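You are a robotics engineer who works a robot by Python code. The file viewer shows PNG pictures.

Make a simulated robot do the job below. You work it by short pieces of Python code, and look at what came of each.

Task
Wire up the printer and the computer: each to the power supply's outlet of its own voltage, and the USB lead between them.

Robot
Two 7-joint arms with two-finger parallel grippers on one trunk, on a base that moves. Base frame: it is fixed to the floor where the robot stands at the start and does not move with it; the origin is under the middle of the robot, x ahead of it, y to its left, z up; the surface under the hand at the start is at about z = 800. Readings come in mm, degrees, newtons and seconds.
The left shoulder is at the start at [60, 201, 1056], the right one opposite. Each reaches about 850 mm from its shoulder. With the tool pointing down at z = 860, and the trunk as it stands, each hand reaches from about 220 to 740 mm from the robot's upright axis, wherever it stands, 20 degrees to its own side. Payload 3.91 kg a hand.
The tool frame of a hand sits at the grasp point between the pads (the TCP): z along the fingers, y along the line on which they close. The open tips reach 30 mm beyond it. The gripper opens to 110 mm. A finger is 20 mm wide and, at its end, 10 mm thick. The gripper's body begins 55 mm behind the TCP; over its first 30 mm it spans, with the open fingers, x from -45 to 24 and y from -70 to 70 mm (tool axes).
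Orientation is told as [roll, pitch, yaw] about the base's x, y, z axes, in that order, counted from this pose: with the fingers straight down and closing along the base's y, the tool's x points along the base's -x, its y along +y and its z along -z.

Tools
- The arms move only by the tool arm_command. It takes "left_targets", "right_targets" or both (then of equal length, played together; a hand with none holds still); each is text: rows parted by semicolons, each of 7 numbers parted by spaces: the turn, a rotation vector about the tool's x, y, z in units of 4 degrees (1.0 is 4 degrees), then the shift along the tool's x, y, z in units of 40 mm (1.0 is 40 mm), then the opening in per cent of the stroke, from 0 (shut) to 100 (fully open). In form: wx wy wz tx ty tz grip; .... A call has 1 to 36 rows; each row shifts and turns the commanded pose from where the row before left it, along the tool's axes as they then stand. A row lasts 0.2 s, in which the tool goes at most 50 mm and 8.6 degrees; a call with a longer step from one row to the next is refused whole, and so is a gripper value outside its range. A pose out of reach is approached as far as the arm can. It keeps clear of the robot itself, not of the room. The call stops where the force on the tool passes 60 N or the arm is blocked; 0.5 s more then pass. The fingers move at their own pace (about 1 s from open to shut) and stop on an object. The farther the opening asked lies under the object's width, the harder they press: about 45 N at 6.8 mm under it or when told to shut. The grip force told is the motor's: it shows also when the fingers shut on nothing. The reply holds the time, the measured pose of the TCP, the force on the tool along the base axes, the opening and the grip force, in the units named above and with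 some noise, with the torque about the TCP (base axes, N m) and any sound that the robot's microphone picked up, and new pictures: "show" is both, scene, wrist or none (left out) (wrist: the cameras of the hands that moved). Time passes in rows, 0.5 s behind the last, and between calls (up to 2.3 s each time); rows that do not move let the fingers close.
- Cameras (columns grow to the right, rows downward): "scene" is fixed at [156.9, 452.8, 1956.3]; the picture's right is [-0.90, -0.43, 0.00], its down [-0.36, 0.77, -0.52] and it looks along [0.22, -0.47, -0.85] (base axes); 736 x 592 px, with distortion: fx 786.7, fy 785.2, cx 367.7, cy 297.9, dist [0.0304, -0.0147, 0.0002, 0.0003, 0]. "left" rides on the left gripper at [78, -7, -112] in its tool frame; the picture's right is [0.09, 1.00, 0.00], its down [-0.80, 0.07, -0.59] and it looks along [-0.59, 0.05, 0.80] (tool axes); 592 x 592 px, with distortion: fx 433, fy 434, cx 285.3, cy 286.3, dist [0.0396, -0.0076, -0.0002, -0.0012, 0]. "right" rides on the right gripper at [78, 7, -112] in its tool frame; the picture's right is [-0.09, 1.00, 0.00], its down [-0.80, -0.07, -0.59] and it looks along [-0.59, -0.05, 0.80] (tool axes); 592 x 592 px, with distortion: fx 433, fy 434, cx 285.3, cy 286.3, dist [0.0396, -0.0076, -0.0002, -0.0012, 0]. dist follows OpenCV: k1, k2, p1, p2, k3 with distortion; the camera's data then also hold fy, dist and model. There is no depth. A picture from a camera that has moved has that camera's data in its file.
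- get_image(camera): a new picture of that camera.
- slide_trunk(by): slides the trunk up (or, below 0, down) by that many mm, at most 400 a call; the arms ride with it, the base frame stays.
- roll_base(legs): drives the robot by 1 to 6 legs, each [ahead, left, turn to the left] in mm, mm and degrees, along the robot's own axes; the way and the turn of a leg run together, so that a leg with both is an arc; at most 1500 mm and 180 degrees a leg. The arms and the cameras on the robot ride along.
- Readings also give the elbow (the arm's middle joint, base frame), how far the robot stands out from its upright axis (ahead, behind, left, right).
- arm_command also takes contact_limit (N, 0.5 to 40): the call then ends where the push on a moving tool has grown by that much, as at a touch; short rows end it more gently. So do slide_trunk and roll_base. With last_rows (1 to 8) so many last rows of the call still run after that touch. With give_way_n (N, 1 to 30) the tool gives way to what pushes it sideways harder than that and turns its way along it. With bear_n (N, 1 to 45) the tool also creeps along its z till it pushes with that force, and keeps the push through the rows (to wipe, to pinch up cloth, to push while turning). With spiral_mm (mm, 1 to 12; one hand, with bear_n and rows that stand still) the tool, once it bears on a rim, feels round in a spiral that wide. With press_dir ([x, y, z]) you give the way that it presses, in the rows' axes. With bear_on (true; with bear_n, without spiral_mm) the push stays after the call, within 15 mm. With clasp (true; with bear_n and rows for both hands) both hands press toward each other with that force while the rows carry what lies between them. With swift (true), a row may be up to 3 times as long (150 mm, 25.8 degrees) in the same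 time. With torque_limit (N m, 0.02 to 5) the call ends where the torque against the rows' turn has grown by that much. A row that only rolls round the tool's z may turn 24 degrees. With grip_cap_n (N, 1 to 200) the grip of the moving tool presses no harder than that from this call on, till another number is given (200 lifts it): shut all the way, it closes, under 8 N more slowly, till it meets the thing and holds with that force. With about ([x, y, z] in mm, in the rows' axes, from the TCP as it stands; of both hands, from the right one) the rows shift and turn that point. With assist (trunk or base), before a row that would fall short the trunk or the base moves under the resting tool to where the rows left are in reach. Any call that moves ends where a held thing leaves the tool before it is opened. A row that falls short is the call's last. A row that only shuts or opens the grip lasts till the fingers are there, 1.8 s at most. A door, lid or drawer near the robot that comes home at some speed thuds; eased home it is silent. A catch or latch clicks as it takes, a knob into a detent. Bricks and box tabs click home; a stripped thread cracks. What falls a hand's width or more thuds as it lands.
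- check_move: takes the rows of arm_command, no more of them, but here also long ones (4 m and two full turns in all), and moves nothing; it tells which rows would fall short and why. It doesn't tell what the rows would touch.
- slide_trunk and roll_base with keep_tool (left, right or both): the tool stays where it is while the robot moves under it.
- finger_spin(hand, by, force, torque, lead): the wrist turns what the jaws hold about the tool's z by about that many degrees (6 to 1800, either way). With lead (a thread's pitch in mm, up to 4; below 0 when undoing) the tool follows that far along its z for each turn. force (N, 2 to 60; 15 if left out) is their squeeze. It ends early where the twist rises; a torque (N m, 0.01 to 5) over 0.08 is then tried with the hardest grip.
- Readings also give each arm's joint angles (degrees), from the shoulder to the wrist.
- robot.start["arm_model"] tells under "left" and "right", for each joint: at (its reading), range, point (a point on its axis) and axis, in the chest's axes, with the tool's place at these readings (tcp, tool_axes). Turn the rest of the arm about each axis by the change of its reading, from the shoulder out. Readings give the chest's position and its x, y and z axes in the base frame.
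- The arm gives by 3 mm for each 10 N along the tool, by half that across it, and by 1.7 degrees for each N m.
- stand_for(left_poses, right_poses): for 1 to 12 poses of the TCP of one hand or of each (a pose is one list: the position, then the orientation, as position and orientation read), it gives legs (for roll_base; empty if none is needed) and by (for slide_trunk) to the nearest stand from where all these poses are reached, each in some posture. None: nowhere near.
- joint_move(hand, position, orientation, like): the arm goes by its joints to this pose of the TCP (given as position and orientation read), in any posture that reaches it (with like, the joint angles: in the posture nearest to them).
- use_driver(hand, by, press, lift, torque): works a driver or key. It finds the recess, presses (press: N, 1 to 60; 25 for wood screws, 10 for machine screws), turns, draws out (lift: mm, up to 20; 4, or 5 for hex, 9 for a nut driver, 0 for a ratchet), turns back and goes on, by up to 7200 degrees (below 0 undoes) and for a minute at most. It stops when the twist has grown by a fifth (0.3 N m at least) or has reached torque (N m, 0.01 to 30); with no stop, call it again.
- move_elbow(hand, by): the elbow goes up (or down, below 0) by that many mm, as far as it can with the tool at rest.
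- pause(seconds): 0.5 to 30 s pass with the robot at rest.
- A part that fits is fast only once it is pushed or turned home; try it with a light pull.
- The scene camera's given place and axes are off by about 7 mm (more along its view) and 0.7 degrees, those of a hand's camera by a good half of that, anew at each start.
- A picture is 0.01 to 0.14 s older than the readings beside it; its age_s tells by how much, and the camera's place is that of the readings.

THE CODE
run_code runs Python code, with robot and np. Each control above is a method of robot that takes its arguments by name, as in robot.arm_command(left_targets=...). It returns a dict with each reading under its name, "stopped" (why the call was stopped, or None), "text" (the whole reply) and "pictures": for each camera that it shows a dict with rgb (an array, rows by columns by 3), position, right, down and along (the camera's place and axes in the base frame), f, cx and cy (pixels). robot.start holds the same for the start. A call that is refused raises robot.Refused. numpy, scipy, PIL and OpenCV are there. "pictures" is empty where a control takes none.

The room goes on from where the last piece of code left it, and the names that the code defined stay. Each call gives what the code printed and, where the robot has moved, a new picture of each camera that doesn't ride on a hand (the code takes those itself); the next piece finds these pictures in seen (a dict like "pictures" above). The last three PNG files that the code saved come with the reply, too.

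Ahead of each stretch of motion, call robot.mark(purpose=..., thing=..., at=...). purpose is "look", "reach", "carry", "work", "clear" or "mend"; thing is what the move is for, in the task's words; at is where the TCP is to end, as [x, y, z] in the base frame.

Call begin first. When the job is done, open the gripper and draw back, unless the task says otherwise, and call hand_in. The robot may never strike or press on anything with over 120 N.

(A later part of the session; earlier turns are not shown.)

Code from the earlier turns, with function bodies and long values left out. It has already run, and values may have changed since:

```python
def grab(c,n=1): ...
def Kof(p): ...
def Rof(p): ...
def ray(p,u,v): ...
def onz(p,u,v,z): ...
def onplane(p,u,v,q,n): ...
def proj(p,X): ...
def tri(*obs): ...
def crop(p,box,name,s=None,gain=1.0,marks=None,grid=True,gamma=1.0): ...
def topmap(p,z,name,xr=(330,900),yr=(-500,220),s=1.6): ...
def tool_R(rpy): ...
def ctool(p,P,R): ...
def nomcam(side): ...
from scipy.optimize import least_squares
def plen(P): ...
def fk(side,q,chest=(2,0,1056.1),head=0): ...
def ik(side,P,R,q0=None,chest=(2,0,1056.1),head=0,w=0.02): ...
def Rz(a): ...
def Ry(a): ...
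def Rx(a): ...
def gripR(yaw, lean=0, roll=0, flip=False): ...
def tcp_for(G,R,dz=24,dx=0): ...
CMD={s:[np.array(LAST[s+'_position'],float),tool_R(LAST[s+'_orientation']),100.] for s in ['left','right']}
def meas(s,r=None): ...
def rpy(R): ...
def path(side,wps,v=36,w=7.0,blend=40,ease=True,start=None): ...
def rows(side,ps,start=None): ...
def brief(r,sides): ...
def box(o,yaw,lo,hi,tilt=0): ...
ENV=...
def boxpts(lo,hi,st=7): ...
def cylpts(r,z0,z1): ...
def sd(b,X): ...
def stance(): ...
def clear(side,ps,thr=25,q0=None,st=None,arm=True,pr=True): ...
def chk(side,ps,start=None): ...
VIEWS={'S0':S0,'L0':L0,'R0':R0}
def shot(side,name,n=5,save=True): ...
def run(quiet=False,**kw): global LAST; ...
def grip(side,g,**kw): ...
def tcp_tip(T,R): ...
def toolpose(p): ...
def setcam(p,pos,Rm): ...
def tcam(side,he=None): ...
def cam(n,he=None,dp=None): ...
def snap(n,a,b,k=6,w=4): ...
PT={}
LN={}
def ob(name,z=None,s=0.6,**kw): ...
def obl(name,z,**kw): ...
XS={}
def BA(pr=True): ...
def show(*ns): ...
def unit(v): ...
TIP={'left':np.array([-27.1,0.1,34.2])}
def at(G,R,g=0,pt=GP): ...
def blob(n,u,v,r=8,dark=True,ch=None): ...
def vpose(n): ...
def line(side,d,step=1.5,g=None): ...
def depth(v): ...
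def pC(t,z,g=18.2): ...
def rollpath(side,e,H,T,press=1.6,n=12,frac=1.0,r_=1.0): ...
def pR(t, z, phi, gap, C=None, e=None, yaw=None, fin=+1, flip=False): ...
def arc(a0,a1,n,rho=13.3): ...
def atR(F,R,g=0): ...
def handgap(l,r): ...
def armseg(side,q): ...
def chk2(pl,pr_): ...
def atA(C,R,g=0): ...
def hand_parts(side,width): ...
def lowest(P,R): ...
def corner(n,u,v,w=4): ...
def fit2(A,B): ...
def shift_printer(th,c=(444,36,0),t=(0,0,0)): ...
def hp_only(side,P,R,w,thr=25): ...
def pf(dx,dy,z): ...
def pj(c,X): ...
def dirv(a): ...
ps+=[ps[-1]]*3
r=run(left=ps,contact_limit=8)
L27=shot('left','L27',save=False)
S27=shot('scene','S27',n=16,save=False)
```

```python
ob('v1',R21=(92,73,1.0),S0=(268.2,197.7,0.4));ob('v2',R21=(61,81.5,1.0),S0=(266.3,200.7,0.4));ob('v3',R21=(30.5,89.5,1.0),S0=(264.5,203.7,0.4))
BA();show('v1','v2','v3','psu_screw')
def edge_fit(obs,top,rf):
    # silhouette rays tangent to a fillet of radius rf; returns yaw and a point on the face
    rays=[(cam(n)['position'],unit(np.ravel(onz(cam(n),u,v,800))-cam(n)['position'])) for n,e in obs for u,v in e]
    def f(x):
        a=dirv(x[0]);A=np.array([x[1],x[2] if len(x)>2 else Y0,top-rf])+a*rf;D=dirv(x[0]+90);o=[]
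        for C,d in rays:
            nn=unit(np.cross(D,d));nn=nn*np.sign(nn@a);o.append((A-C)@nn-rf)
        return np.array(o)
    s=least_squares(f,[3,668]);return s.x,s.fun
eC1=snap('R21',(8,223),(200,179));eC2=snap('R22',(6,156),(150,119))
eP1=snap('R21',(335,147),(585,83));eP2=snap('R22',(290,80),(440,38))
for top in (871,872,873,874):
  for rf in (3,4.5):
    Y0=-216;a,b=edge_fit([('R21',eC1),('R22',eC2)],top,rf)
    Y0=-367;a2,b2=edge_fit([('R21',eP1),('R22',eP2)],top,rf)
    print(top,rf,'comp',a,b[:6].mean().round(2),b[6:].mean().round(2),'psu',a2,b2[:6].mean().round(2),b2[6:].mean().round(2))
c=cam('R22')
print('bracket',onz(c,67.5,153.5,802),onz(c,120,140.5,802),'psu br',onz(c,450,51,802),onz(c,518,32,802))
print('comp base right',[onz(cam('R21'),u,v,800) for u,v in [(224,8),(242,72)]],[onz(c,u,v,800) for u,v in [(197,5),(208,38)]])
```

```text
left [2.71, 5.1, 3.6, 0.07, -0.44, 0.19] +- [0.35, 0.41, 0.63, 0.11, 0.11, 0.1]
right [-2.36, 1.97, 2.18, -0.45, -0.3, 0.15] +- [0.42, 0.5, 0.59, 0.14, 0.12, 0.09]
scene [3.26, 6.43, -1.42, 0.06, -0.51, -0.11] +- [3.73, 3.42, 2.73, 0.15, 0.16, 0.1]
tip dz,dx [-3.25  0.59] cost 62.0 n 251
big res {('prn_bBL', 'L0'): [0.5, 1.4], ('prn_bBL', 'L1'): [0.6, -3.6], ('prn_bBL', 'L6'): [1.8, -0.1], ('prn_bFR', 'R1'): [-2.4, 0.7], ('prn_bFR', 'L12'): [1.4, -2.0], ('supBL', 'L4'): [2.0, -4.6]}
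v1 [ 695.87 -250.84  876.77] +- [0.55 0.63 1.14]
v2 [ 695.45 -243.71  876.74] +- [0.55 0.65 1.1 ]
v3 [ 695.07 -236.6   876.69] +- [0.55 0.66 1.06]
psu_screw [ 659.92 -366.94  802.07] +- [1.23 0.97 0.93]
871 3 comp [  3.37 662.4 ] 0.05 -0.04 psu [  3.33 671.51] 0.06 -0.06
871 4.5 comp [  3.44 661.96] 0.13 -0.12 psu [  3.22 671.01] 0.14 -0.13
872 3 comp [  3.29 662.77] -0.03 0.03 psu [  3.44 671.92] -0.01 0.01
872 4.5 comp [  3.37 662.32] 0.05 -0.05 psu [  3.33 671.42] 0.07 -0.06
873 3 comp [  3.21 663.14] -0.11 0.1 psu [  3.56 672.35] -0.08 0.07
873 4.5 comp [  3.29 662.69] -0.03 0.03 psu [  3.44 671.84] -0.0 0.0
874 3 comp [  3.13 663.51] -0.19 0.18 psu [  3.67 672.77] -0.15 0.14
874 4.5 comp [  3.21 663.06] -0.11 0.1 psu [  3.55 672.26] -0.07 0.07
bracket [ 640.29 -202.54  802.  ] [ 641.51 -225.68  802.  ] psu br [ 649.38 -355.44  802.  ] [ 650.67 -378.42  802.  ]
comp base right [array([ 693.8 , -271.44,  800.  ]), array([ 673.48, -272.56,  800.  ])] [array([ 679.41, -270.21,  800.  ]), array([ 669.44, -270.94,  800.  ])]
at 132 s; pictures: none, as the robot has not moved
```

```python
for top in (875.7,876.7,877.7):
    Y0=-216;a,b=edge_fit([('R21',eC1),('R22',eC2)],top,4);print(top,a)
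c=cam('S27')
def dark(n,u,v,ru,rv):
    g=VIEWS[n]['rgb'].astype(float).mean(2);U,V=np.meshgrid(np.arange(int(u)-ru,int(u)+ru+2),np.arange(int(v)-rv,int(v)+rv+2));w=g[V,U];w=np.clip(np.percentile(w,45)-w-1,0,None);return (w*U).sum()/w.sum(),(w*V).sum()/w.sum()
uU=dark('S27',269.5,243.7,2,4);u19=dark('S0',283.2,219.9,1,2);print(uU,dark('S0',269.5,243.7,2,4),u19)
for fx in (663.1,664.1,665.1):
    for nm,uv in [('usb',uU),('19',u19)]:
        X=onplane(c,*uv,np.array([fx,-216,840.]),dirv(3));print(fx,nm,X)
for nm,uv in [('usb',uU),('19',u19)]: print(nm,onz(c,*uv,840.4))
crop(VIEWS['R1'],(480,290,592,350),'a.png',gamma=0.8)
```

```text
875.7 [  3.04 663.84]
876.7 [  2.96 664.22]
877.7 [  2.87 664.6 ]
(np.float64(269.5527272727273), np.float64(243.73818181818183)) (np.float64(269.58079313406336), np.float64(243.79343000887835)) (np.float64(283.3651642475172), np.float64(219.76012223071046))
663.1 usb [ 661.48 -185.11  842.2 ]
663.1 19 [ 664.41 -241.    842.45]
664.1 usb [ 662.55 -186.49  839.82]
664.1 19 [ 665.49 -242.49  840.07]
665.1 usb [ 663.63 -187.86  837.44]
665.1 19 [ 666.57 -243.99  837.69]
usb [ 662.29 -186.15  840.4 ]
19 [ 665.34 -242.29  840.4 ]
at 132 s; pictures: a.png
```

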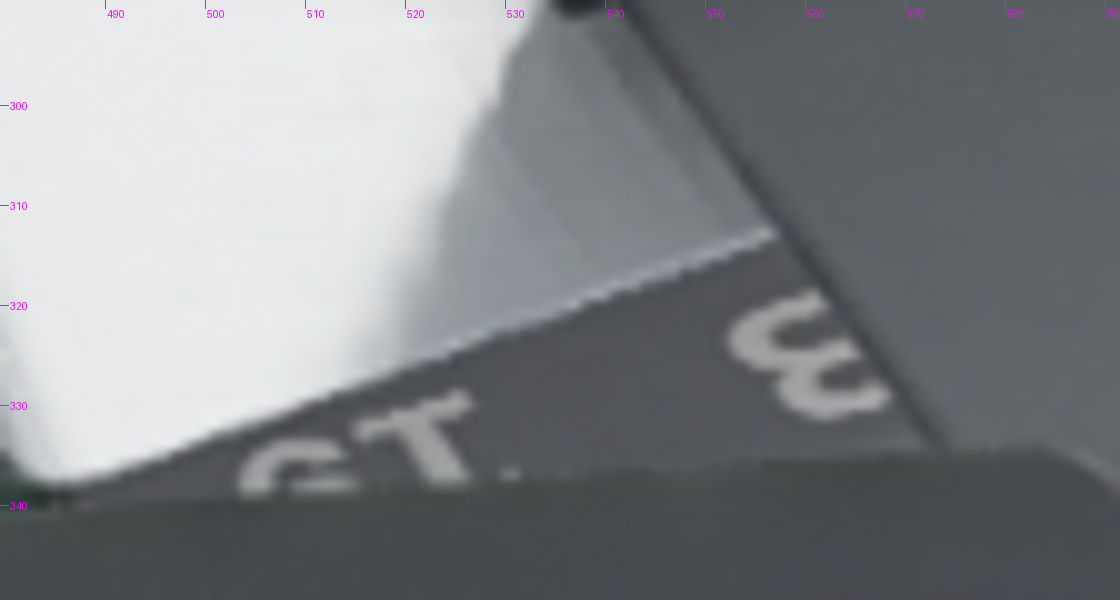

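```python
ENV['comp']=box((661.0,-154.0,800),3,(0,-118,0),(115,0,77));ENV['psu']=box((667.4,-293.3,800),3.3,(0,-147,0),(107,0,74))
# printer now: back edge from R22
c=cam('R22');E=np.array([onz(c,u,v,800) for u,v in snap('R22',(10,285),(190,222),w=14)]);d=E[0]-E[-1];print('yaw',np.degrees(np.arctan2(-d[0],d[1])),E[-1])
shift_printer(-0.3,t=(0.8,0,0));o,Rp,_,hi=ENV['printer'];BR=o+Rp@np.array([173,0,0]);print(BR,[(Rp.T@(e-BR)).round(1) for e in E[[0,-1]]])
aC_=dirv(3);SUSB=np.array([662.5,-186.2,840.3]);S19=np.array([665.4,-242.3,840.3])
def poseA(lat,gap,ln,hd=3,dz=0):
    R=gripR(hd,ln,0,True);T=SUSB-gap*aC_+lat*dirv(93)+[0,0,dz];return (T-R@TIP['right'],R,0)
wp=[poseA(-98,8,6,-4,3),poseA(-60,6,7,0,2),poseA(-20,5.5,6,3,0),poseA(0,5,3)]
ps=path('right',wp,v=12,blend=10);clear('right',[(p,r,13.4) for p,r,g in ps]);chk('right',ps)
clear('right',[(p,r,13.4) for p,r,g in [poseA(0,5,3)]],q0=[15,64,23,50,-42,75,-164]);clear('right',[(p,r,13.4) for p,r,g in [poseA(0,-10,3)]],q0=[15,64,23,50,-42,75,-164])
chk('right',ps+[poseA(0,-10,3),poseA(0,-20,3)])
PL0,RL0,_=CMD['left']
pl=path('left',[(PL0+[1,0,45],RL0,24),(PL0+[-12,20,110],RL0,24),(np.array([350,60,1050.]),gripR(12,-2),24),(np.array([330,300,1080.]),gripR(15),24)],start=(PL0+[1.5,0,0],RL0,24))
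clear('left',pl);chk('left',pl)
```

```text
yaw 8.417526106976567 [ 597.68 -240.24  800.  ]
[ 601.95 -272.16  800.  ] [array([  0.6, 134.2,   0. ]), array([ 0.5, 32.2,  0. ])]
11 rows; clear: {('fing', 'printer'): (9.1, 0), ('body', 'printer'): (14.9, 0), ('body', 'support'): (17.5, 0), ('side', 'printer'): (15.4, 10), ('side', 'support'): (11.1, 10), ('wrist', 'support'): (13.5, 10), ('fing', 'comp'): (14.1, 5), ('fing', 'psu'): (18.8, 2), ('fore', 'support'): (18.9, 10)} 
  q_end [   8.   66.   24.   52.  -44.   75. -163.] ikerr 0.0
check: right hand would fall short: row 6, 7, 8, 9 (row 6: the arm would meet the other arm; short by 12.0 mm and 1.0 degrees; the last pose is in reach with the trunk moved by -50.0 mm; with assist the robot looks for a place from which the rows are in reach)
1 rows; clear: {('fing', 'comp'): (16.6, 0), ('body', 'printer'): (19.3, 0), ('side', 'printer'): (15.4, 0), ('side', 'support'): (11.1, 0), ('wrist', 'support'): (13.5, 0), ('fore', 'support'): (18.9, 0)} 
  q_end [   8.   66.   24.   52.  -44.   75. -163.] ikerr 0.0
1 rows; clear: {('fing', 'comp'): (1.6, 0), ('side', 'printer'): (21.9, 0), ('fore', 'support'): (21.7, 0)} 
  q_end [   7.   69.   24.   45.  -43.   77. -165.] ikerr 0.0
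check: right hand would fall short: row 6, 7, 8, 9, 12, 13 (row 6: the arm would meet the other arm; short by 12.0 mm and 1.0 degrees; no clear posture reaches the last pose from here; it does with the base 100.0 mm ahead and 0.0 to the left; it does with the tool turned by [11.0, -10.0, 0.0] degrees about the base axes; with assist the robot looks for a place from which the rows are in reach)
20 rows; clear: {('fing', 'printer'): (8.1, 0), ('body', 'printer'): (24.4, 0)} 
  q_end [-76. -17. -66. 111. -35.  82.  34.] ikerr 0.0
check: every row is in reach
at 132 s; pictures: scene
```

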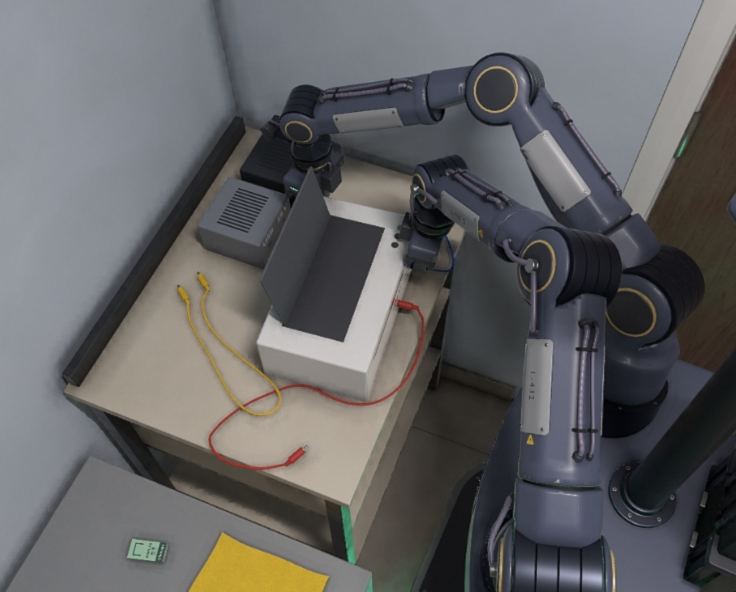

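```python
robot.mark(purpose='clear',thing='USB lead (small plug, seated in the printer)',at=[330,300,1080])
Pa=PL0+[1.5,0,0]
r=run(left=[(Pa,RL0,0),(Pa,RL0,24)]+pl)
print(r['right_position'],r['right_contact_force'])
S28=shot('scene','S28',save=False);crop(S28,(340,190,500,350),'a.png',gamma=0.8)
wp=[poseA(-98,8,6,-4,3),poseA(-60,6,7,0,2),poseA(-20,5.5,6,3,0),poseA(0,5,3)]
ps=path('right',wp,v=12,blend=10);chk('right',ps+[poseA(0,-10,3),poseA(0,-20,3)])
```

```text
t 137.5 stopped: None
left P [332.1, 298.8, 1085.1] rpy [0.7, 0.8, 15.2] F [0.3, -0.5, 0.2] T [0.04, -0.01, -0.01] w 27.0 gf 0.0 
  q [-81.1, -18.0, -67.9, 110.0, -36.4, 85.3, 36.3] elbow [45.1, 407.4, 1323.6] cmd [ 330.  300. 1080.] [ 0.  0. 15.]
  > left joints allow a turn about the tool's z of: [230.0, -150.0]
[616.5, -284.4, 870.8] [0.7, -0.3, -1.0]
check: every row is in reach
at 138 s; pictures: scene, a.png
```

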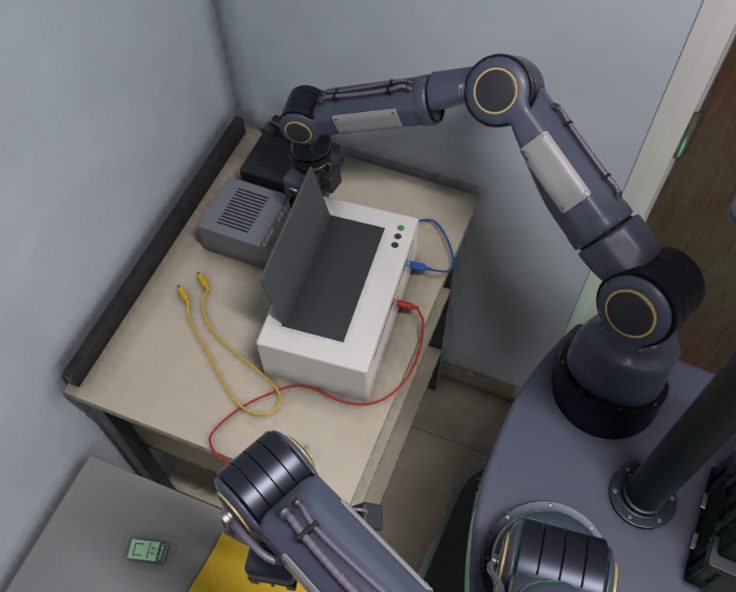

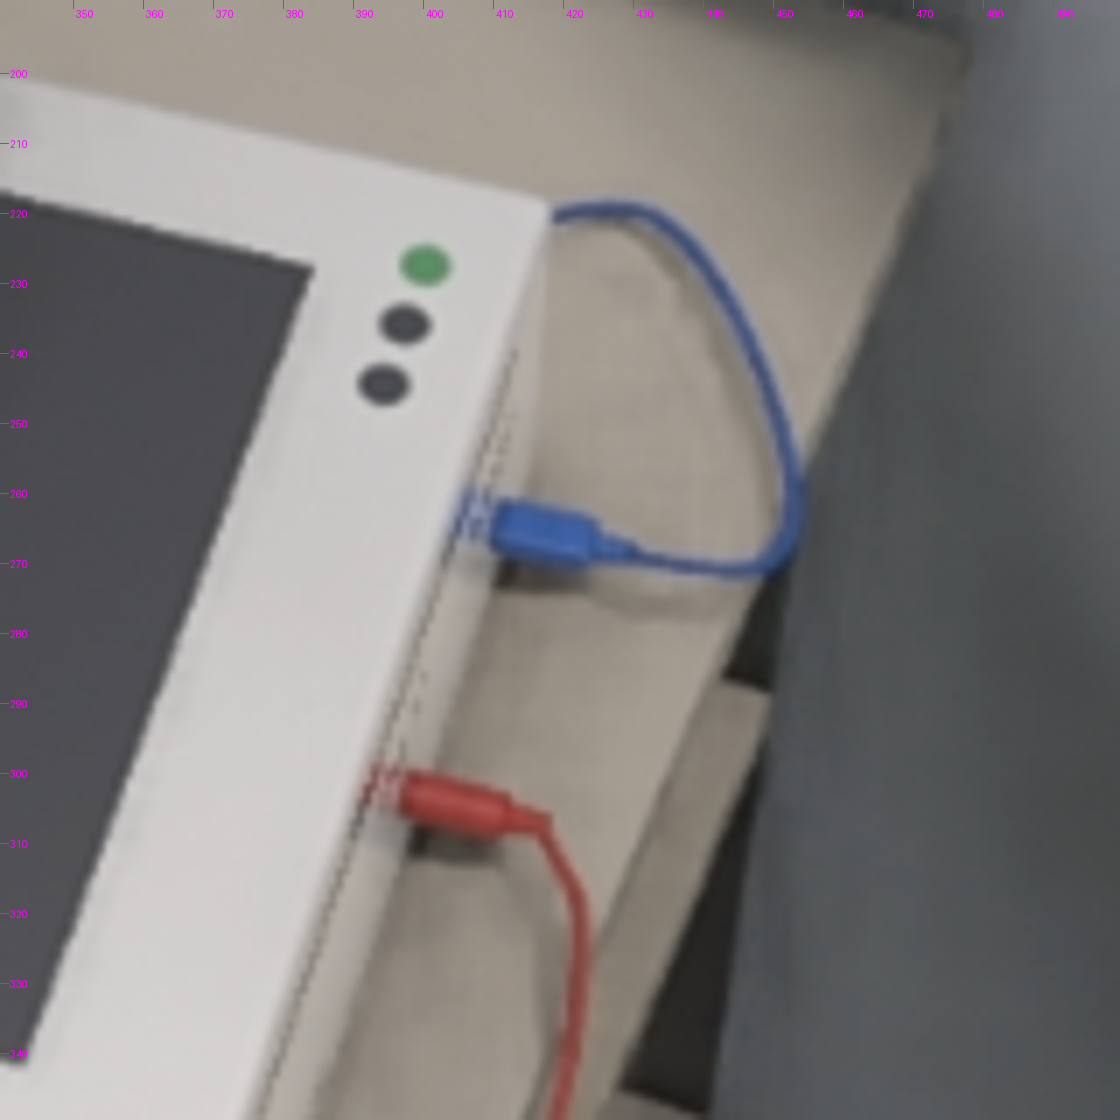

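```python
offR=np.array([0.9,1.3,-0.9])
wp=[(P-offR,R,g) for P,R,g in [poseA(-98,9,6,-4,3),poseA(-60,7,7,0,2),poseA(-20,6,6,3,0),poseA(0,5.5,3)]]
ps=path('right',wp,v=9,blend=9)
robot.mark(purpose='carry',thing='USB lead: large plug to the computer USB socket',at=ps[-1][0].tolist())
r=run(right=ps+[ps[-1]]*2,contact_limit=7)
R23=shot('right','R23');S29=shot('scene','S29',save=False);crop(S29,(220,130,480,330),'a.png',gamma=0.8)
P,R=vpose('R23');print('tip',P+R@TIP['right'],rpy(R))
```

```text
t 143.3 stopped: None
right P [634.0, -188.2, 868.4] rpy [0.2, -2.4, -177.4] F [-0.4, -0.4, 0.3] T [0.0, 0.0, 0.01] w 14.7 gf 44.4 
  q [7.8, 65.3, 23.2, 52.9, -43.3, 73.4, -162.7] elbow [364.1, -286.8, 1175.1] cmd [ 633.21 -188.99  868.04] [   0.   -3. -177.]
  > right joints allow a turn about the tool's z of: [360.0, -10.0]
tip [ 656.78 -187.53  840.63] [   0.1    -2.61 -177.15]
at 143 s; pictures: scene, R23.png, a.png
```

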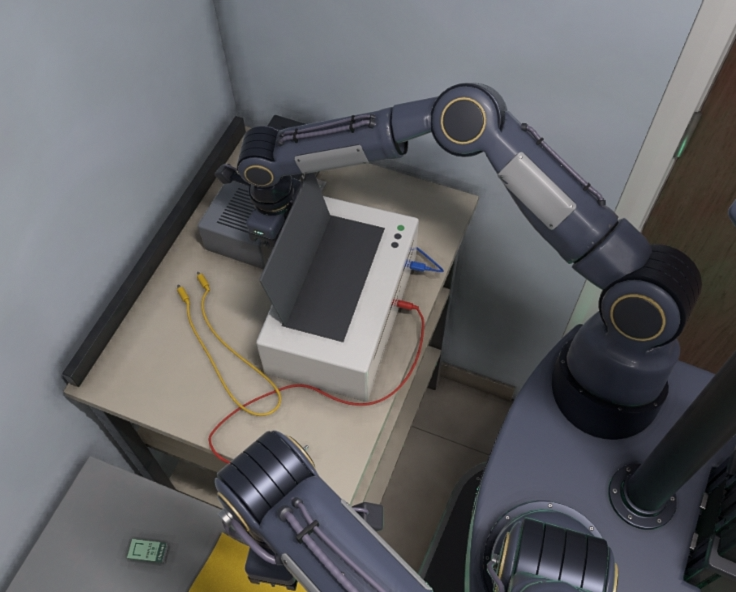

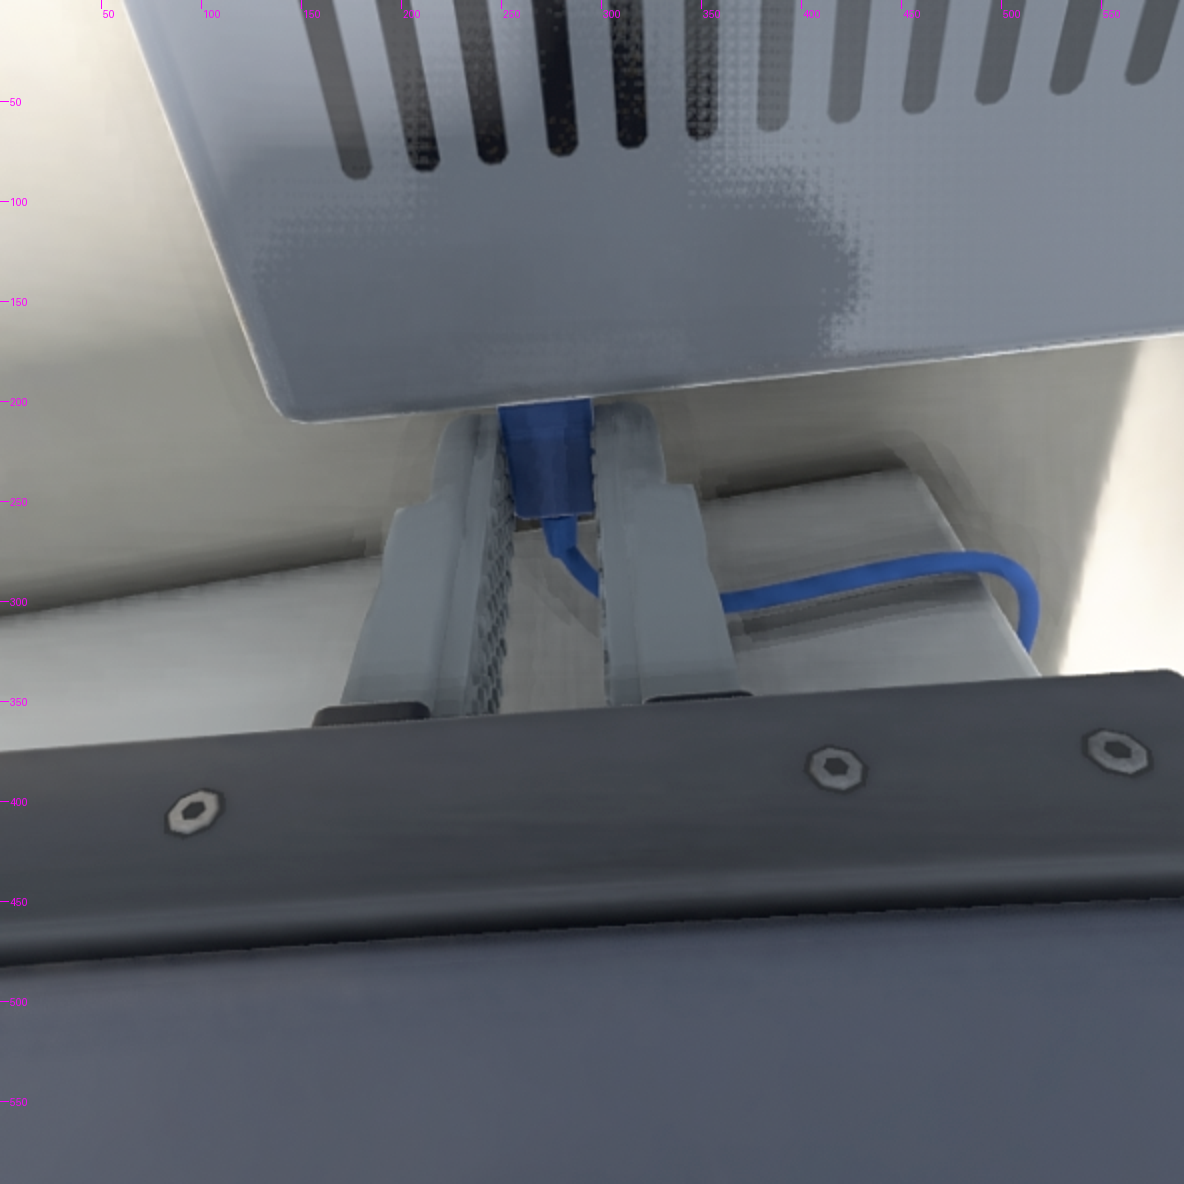

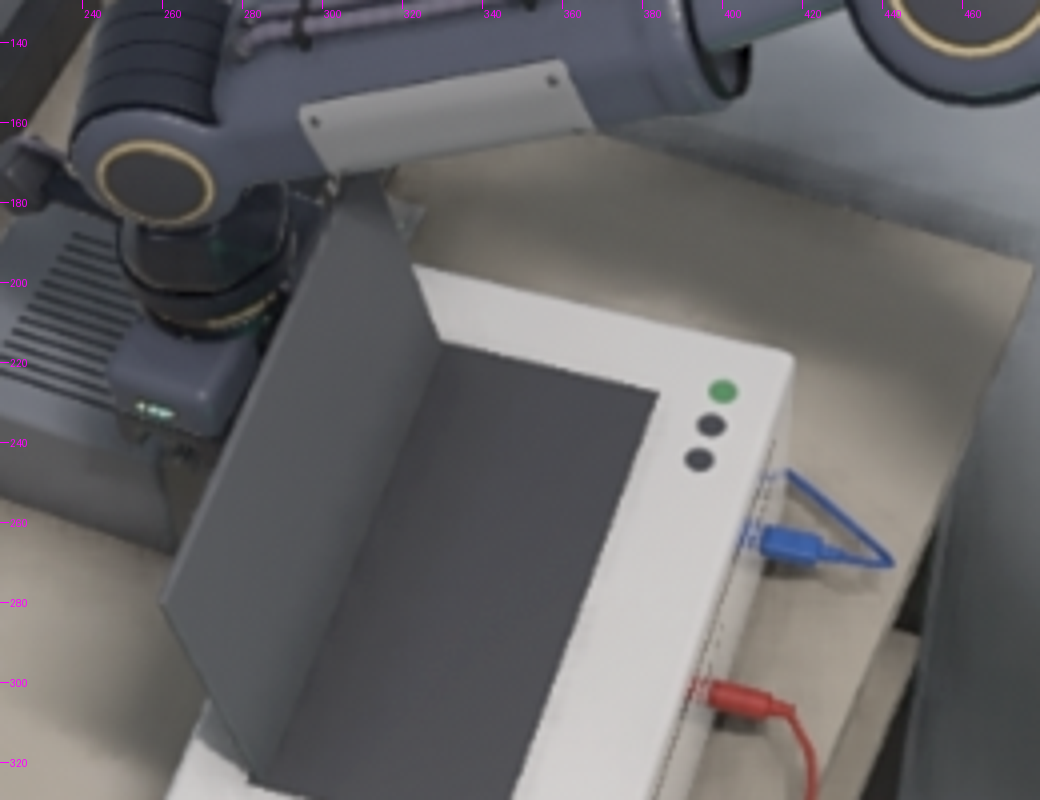

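```python
crop(R23,(140,20,370,110),'a.png');crop(R23,(370,10,592,100),'b.png')
crop(VIEWS['S27'],(235,188,280,240),'c.png',gamma=0.8,gain=1.3)
```

```text
at 143 s; pictures: a.png, b.png, c.png
```

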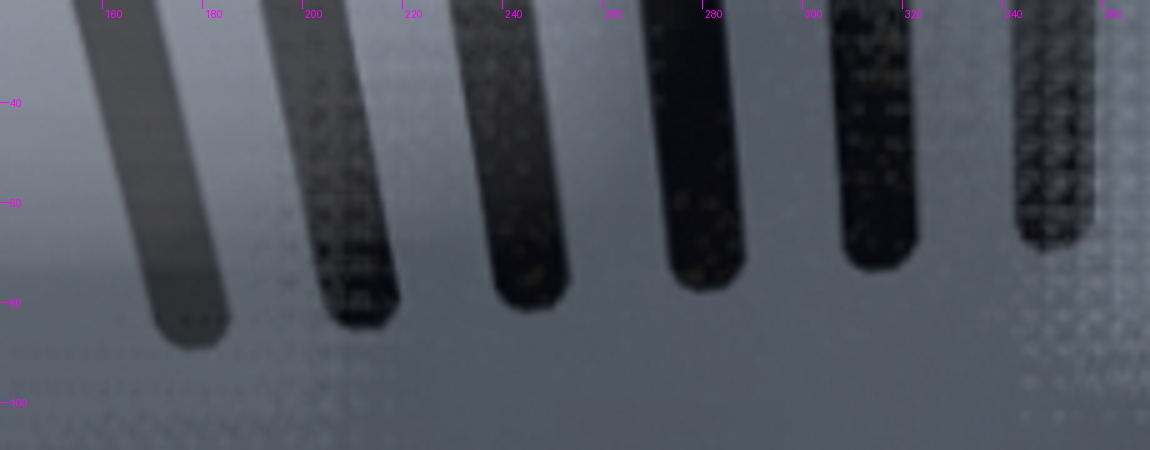

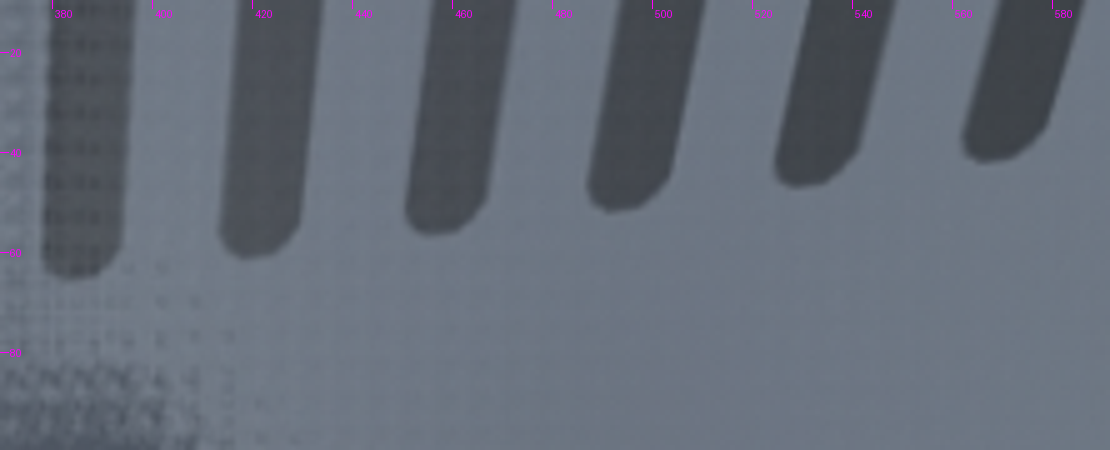

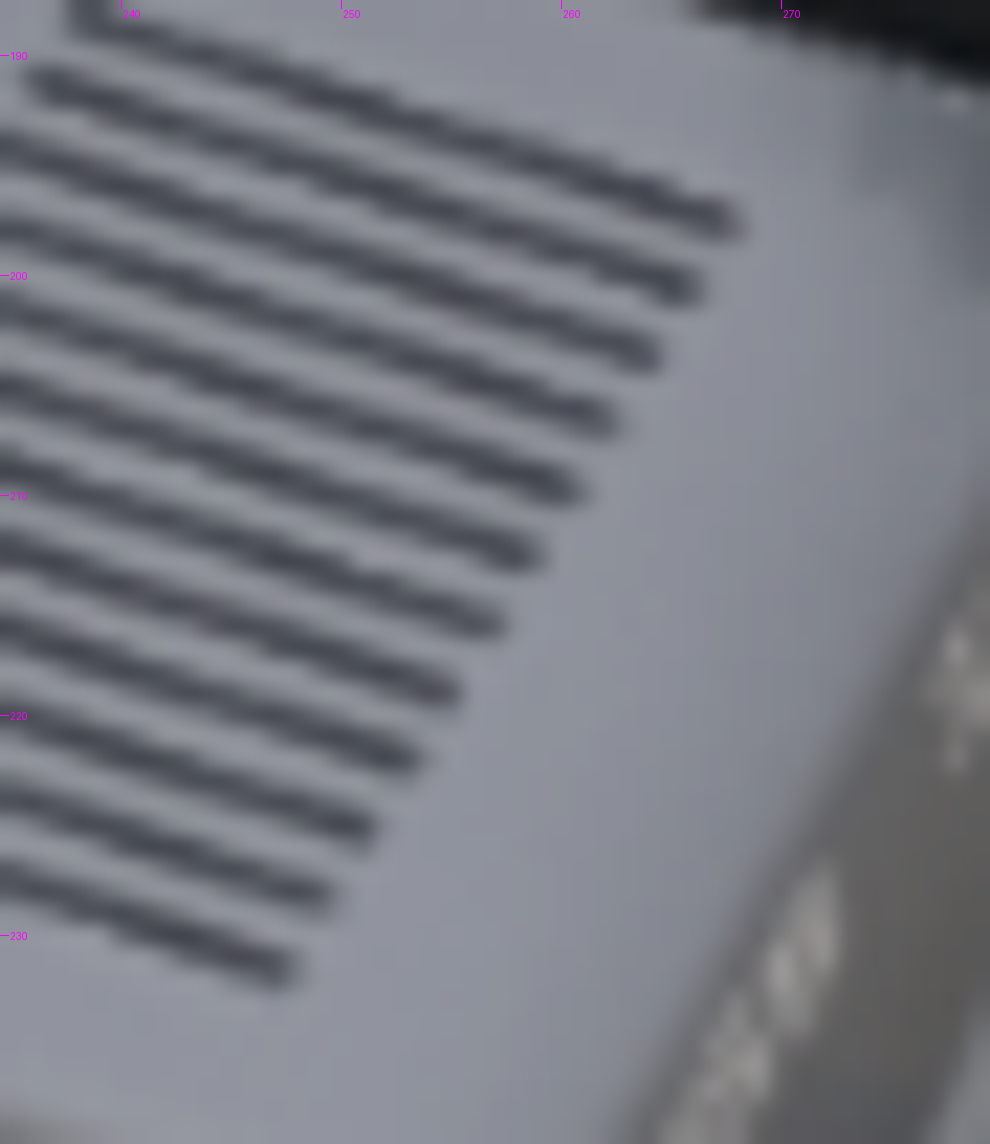

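```python
ob('v1',R23=(568.6,41.6,.8));ob('v2',R23=(531,46.5,.8));ob('v3',R23=(493.8,51.5,.8))
ob('v6',R23=(385,65.1,.8),S0=(259.1,212.9,.4));ob('v9',R23=(281.3,77.6,.8),S0=(253.6,222.2,.4));ob('v12',R23=(178.8,89.1,.8),S0=(247.9,231.8,.4))
BA();show('v1','v2','v3','v6','v9','v12')
top=np.mean([XS[k][2] for k in ['v1','v2','v3','v6','v9','v12']]);d=XS['v12']-XS['v1'];print('top',top,'vent yaw',np.degrees(np.arctan2(-d[0],d[1])),'centre',(XS['v1']+XS['v12'])/2)
eC3=snap('R23',(175,209),(245,202),k=3);eC3=np.vstack([eC3,snap('R23',(310,196),(580,166))])
for rf in (3,4,5):
    Y0=-216;a,b=edge_fit([('R21',eC1),('R22',eC2),('R23',eC3)],top,rf);print(rf,a,b.round(2))
    c=cam('S27')
    for nm,uv in [('usb',uU),('19',u19)]: print('  ',nm,onplane(c,*uv,np.array([a[1],-216,840.]),dirv(a[0])))
for nm,uv in [('usb',uU),('19',u19)]: print(nm,onz(c,*uv,840.4))
P,R=vpose('R23');print('tip',P+R@TIP['right'],rpy(R))
```

```text
left [2.68, 5.14, 3.58, 0.08, -0.42, 0.19] +- [0.35, 0.41, 0.62, 0.11, 0.11, 0.1]
right [-2.25, 1.99, 2.02, -0.46, -0.29, 0.14] +- [0.43, 0.51, 0.58, 0.14, 0.11, 0.09]
scene [4.41, 5.24, -1.4, 0.11, -0.46, -0.12] +- [3.68, 3.33, 2.7, 0.15, 0.16, 0.1]
tip dz,dx [-3.24  0.58] cost 65.2 n 260
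big res {('prn_bBL', 'L0'): [0.5, 1.4], ('prn_bBL', 'L1'): [0.6, -3.6], ('prn_bBL', 'L6'): [1.7, -0.0], ('prn_bFR', 'R1'): [-2.4, 0.8], ('prn_bFR', 'L12'): [1.4, -2.0], ('supBL', 'L4'): [2.0, -4.7]}
v1 [ 695.4  -250.48  876.53] +- [0.48 0.54 0.85]
v2 [ 695.   -243.34  876.56] +- [0.48 0.52 0.85]
v3 [ 694.58 -236.2   876.54] +- [0.48 0.51 0.85]
v6 [ 693.42 -214.59  876.89] +- [0.51 0.58 1.28]
v9 [ 692.13 -193.39  876.71] +- [0.51 0.53 1.17]
v12 [ 690.8  -171.83  876.46] +- [0.51 0.55 1.05]
top 876.6135234988418 vent yaw 3.3463883205127556 centre [ 693.1  -211.15  876.49]
3 [  2.92 664.45] [ 0.22  0.12  0.06 -0.01 -0.06 -0.12  0.47  0.4   0.33 -0.1   0.26  0.21 -0.15 -0.11 -0.21  0.08  0.   -0.07 -0.56 -0.21 -0.7 ]
   usb [ 662.99 -187.4   837.96]
   19 [ 665.84 -243.35  838.31]
4 [  3.  664.1] [ 0.21  0.12  0.07  0.02 -0.02 -0.07  0.37  0.31  0.25 -0.17  0.2   0.16 -0.17 -0.11 -0.2   0.11  0.05 -0.02 -0.49 -0.12 -0.6 ]
   usb [ 662.58 -186.87  838.87]
   19 [ 665.51 -242.89  839.05]
5 [  3.07 663.76] [ 0.2   0.12  0.09  0.04  0.02 -0.01  0.27  0.21  0.17 -0.25  0.13  0.1  -0.18 -0.12 -0.19  0.14  0.09  0.04 -0.42 -0.03 -0.5 ]
   usb [ 662.17 -186.34  839.79]
   19 [ 665.17 -242.42  839.79]
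usb [ 661.89 -185.99  840.4 ]
19 [ 664.9  -242.04  840.4 ]
tip [ 658.09 -187.73  840.73] [   0.1    -2.61 -177.15]
at 143 s; pictures: none, as the robot has not moved
```

```python
P0,R0c,_=CMD['right'];lat=dirv(93)
P1=P0+1.3*lat+[0,0,-0.4]+2*aC_
ps=[(P0+0.9*lat+[0,0,-0.3]+0.8*aC_,R0c,0),(P1,R0c,0)]+[(P1+aC_*d,R0c,0) for d in np.arange(1.1,22.1,1.1)]
robot.mark(purpose='work',thing='USB lead: press the large plug home in the computer',at=(P0+14.5*aC_).tolist())
r=run(right=ps,contact_limit=20)
R24=shot('right','R24');P,R=vpose('R24');print('tip',P+R@TIP['right'],rpy(R))
```

```text
t 147.8 stopped: stopped in row 20 (right hand): the force on the tool changed by as much as was asked; the commanded pose now lies on the row's line, as far along as the tool got
right P [648.2, -185.8, 867.6] rpy [0.0, -3.5, -177.0] F [-4.6, -2.3, -0.3] T [-0.06, 0.17, 0.06] w 14.7 gf 45.4 
  q [6.5, 68.7, 23.2, 45.8, -42.8, 77.2, -165.5] elbow [374.4, -278.3, 1160.9] cmd [ 648.26 -186.9   867.64] [   0.   -3. -177.]
  > right joints allow a turn about the tool's z of: [360.0, -10.0]
  > heard: snap
  > stopped in row 20 (right hand): the force on the tool changed by as much as was asked; the commanded pose now lies on the row's line, as far along as the tool got
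tip [ 670.59 -185.24  840.21] [  -0.04   -3.34 -176.96]
at 148 s; pictures: scene, R24.png
```

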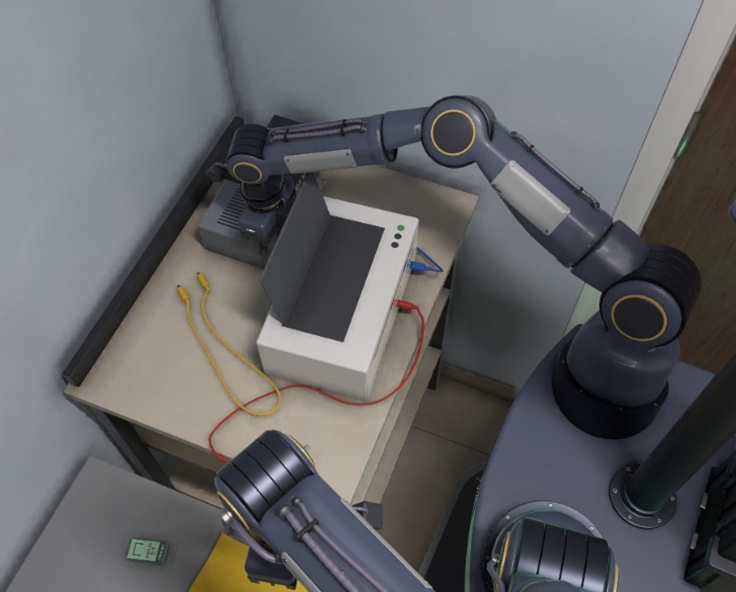

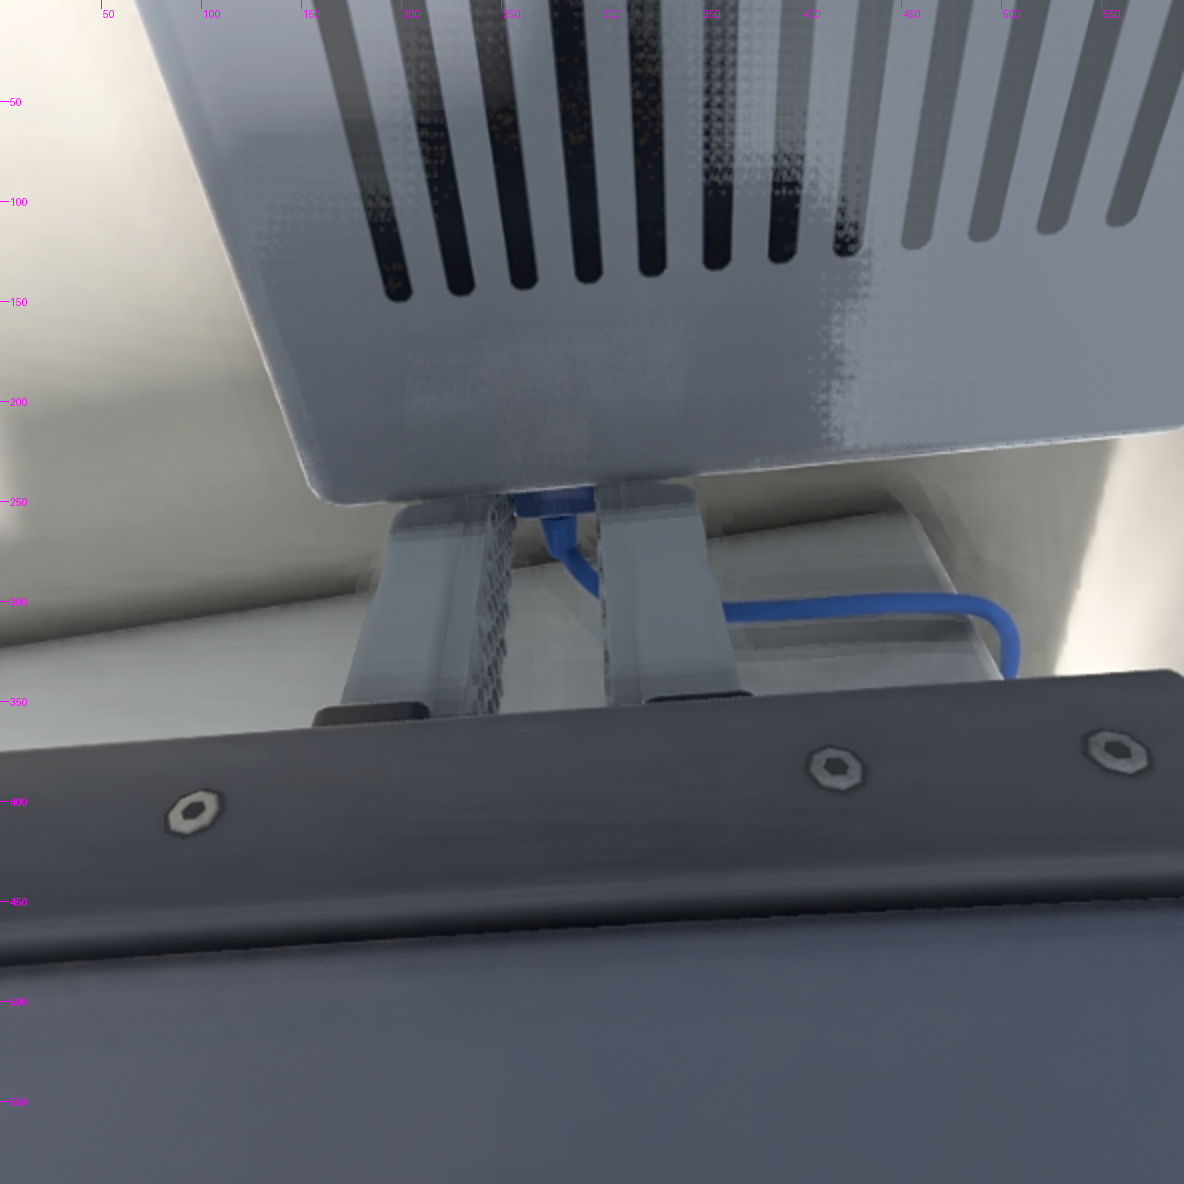

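```python
ps=line('right',-aC_*3.3,0.55);ps+=[ps[-1]]*3
robot.mark(purpose='work',thing='USB lead: light pull on the large plug in the computer',at=ps[-1][0].tolist())
r=run(right=ps,contact_limit=9)
R25=shot('right','R25',save=False);P,R=vpose('R25');print('tip',P+R@TIP['right'],rpy(R))
for n in ['R24','R25']: print(n,snap(n,(360,237),(560,218),k=3).round(2).tolist())
S30=shot('scene','S30',n=10,save=False);crop(S30,(160,255,230,325),'a.png',gamma=0.8)
crop(VIEWS['S0'],(280,130,345,205),'b.png',gamma=0.6,gain=1.5)
```

```text
t 149.8 stopped: None
right P [647.2, -185.6, 866.5] rpy [0.2, -2.0, -177.6] F [6.1, 0.4, -6.2] T [0.03, -0.06, 0.07] w 14.7 gf 45.0 
  q [6.9, 67.3, 23.1, 48.8, -43.1, 74.7, -163.9] elbow [369.8, -282.4, 1163.4] cmd [ 644.96 -187.07  867.64] [   0.   -3. -177.]
  > right joints allow a turn about the tool's z of: [360.0, -10.0]
tip [ 669.65 -185.24  840.07] [   0.05   -2.36 -177.31]
R24 [[359.98, 236.8], [460.04, 227.9], [559.91, 217.0]]
R25 [[359.69, 233.71], [459.69, 224.21], [560.11, 219.19]]
at 150 s; pictures: scene, a.png, b.png
```

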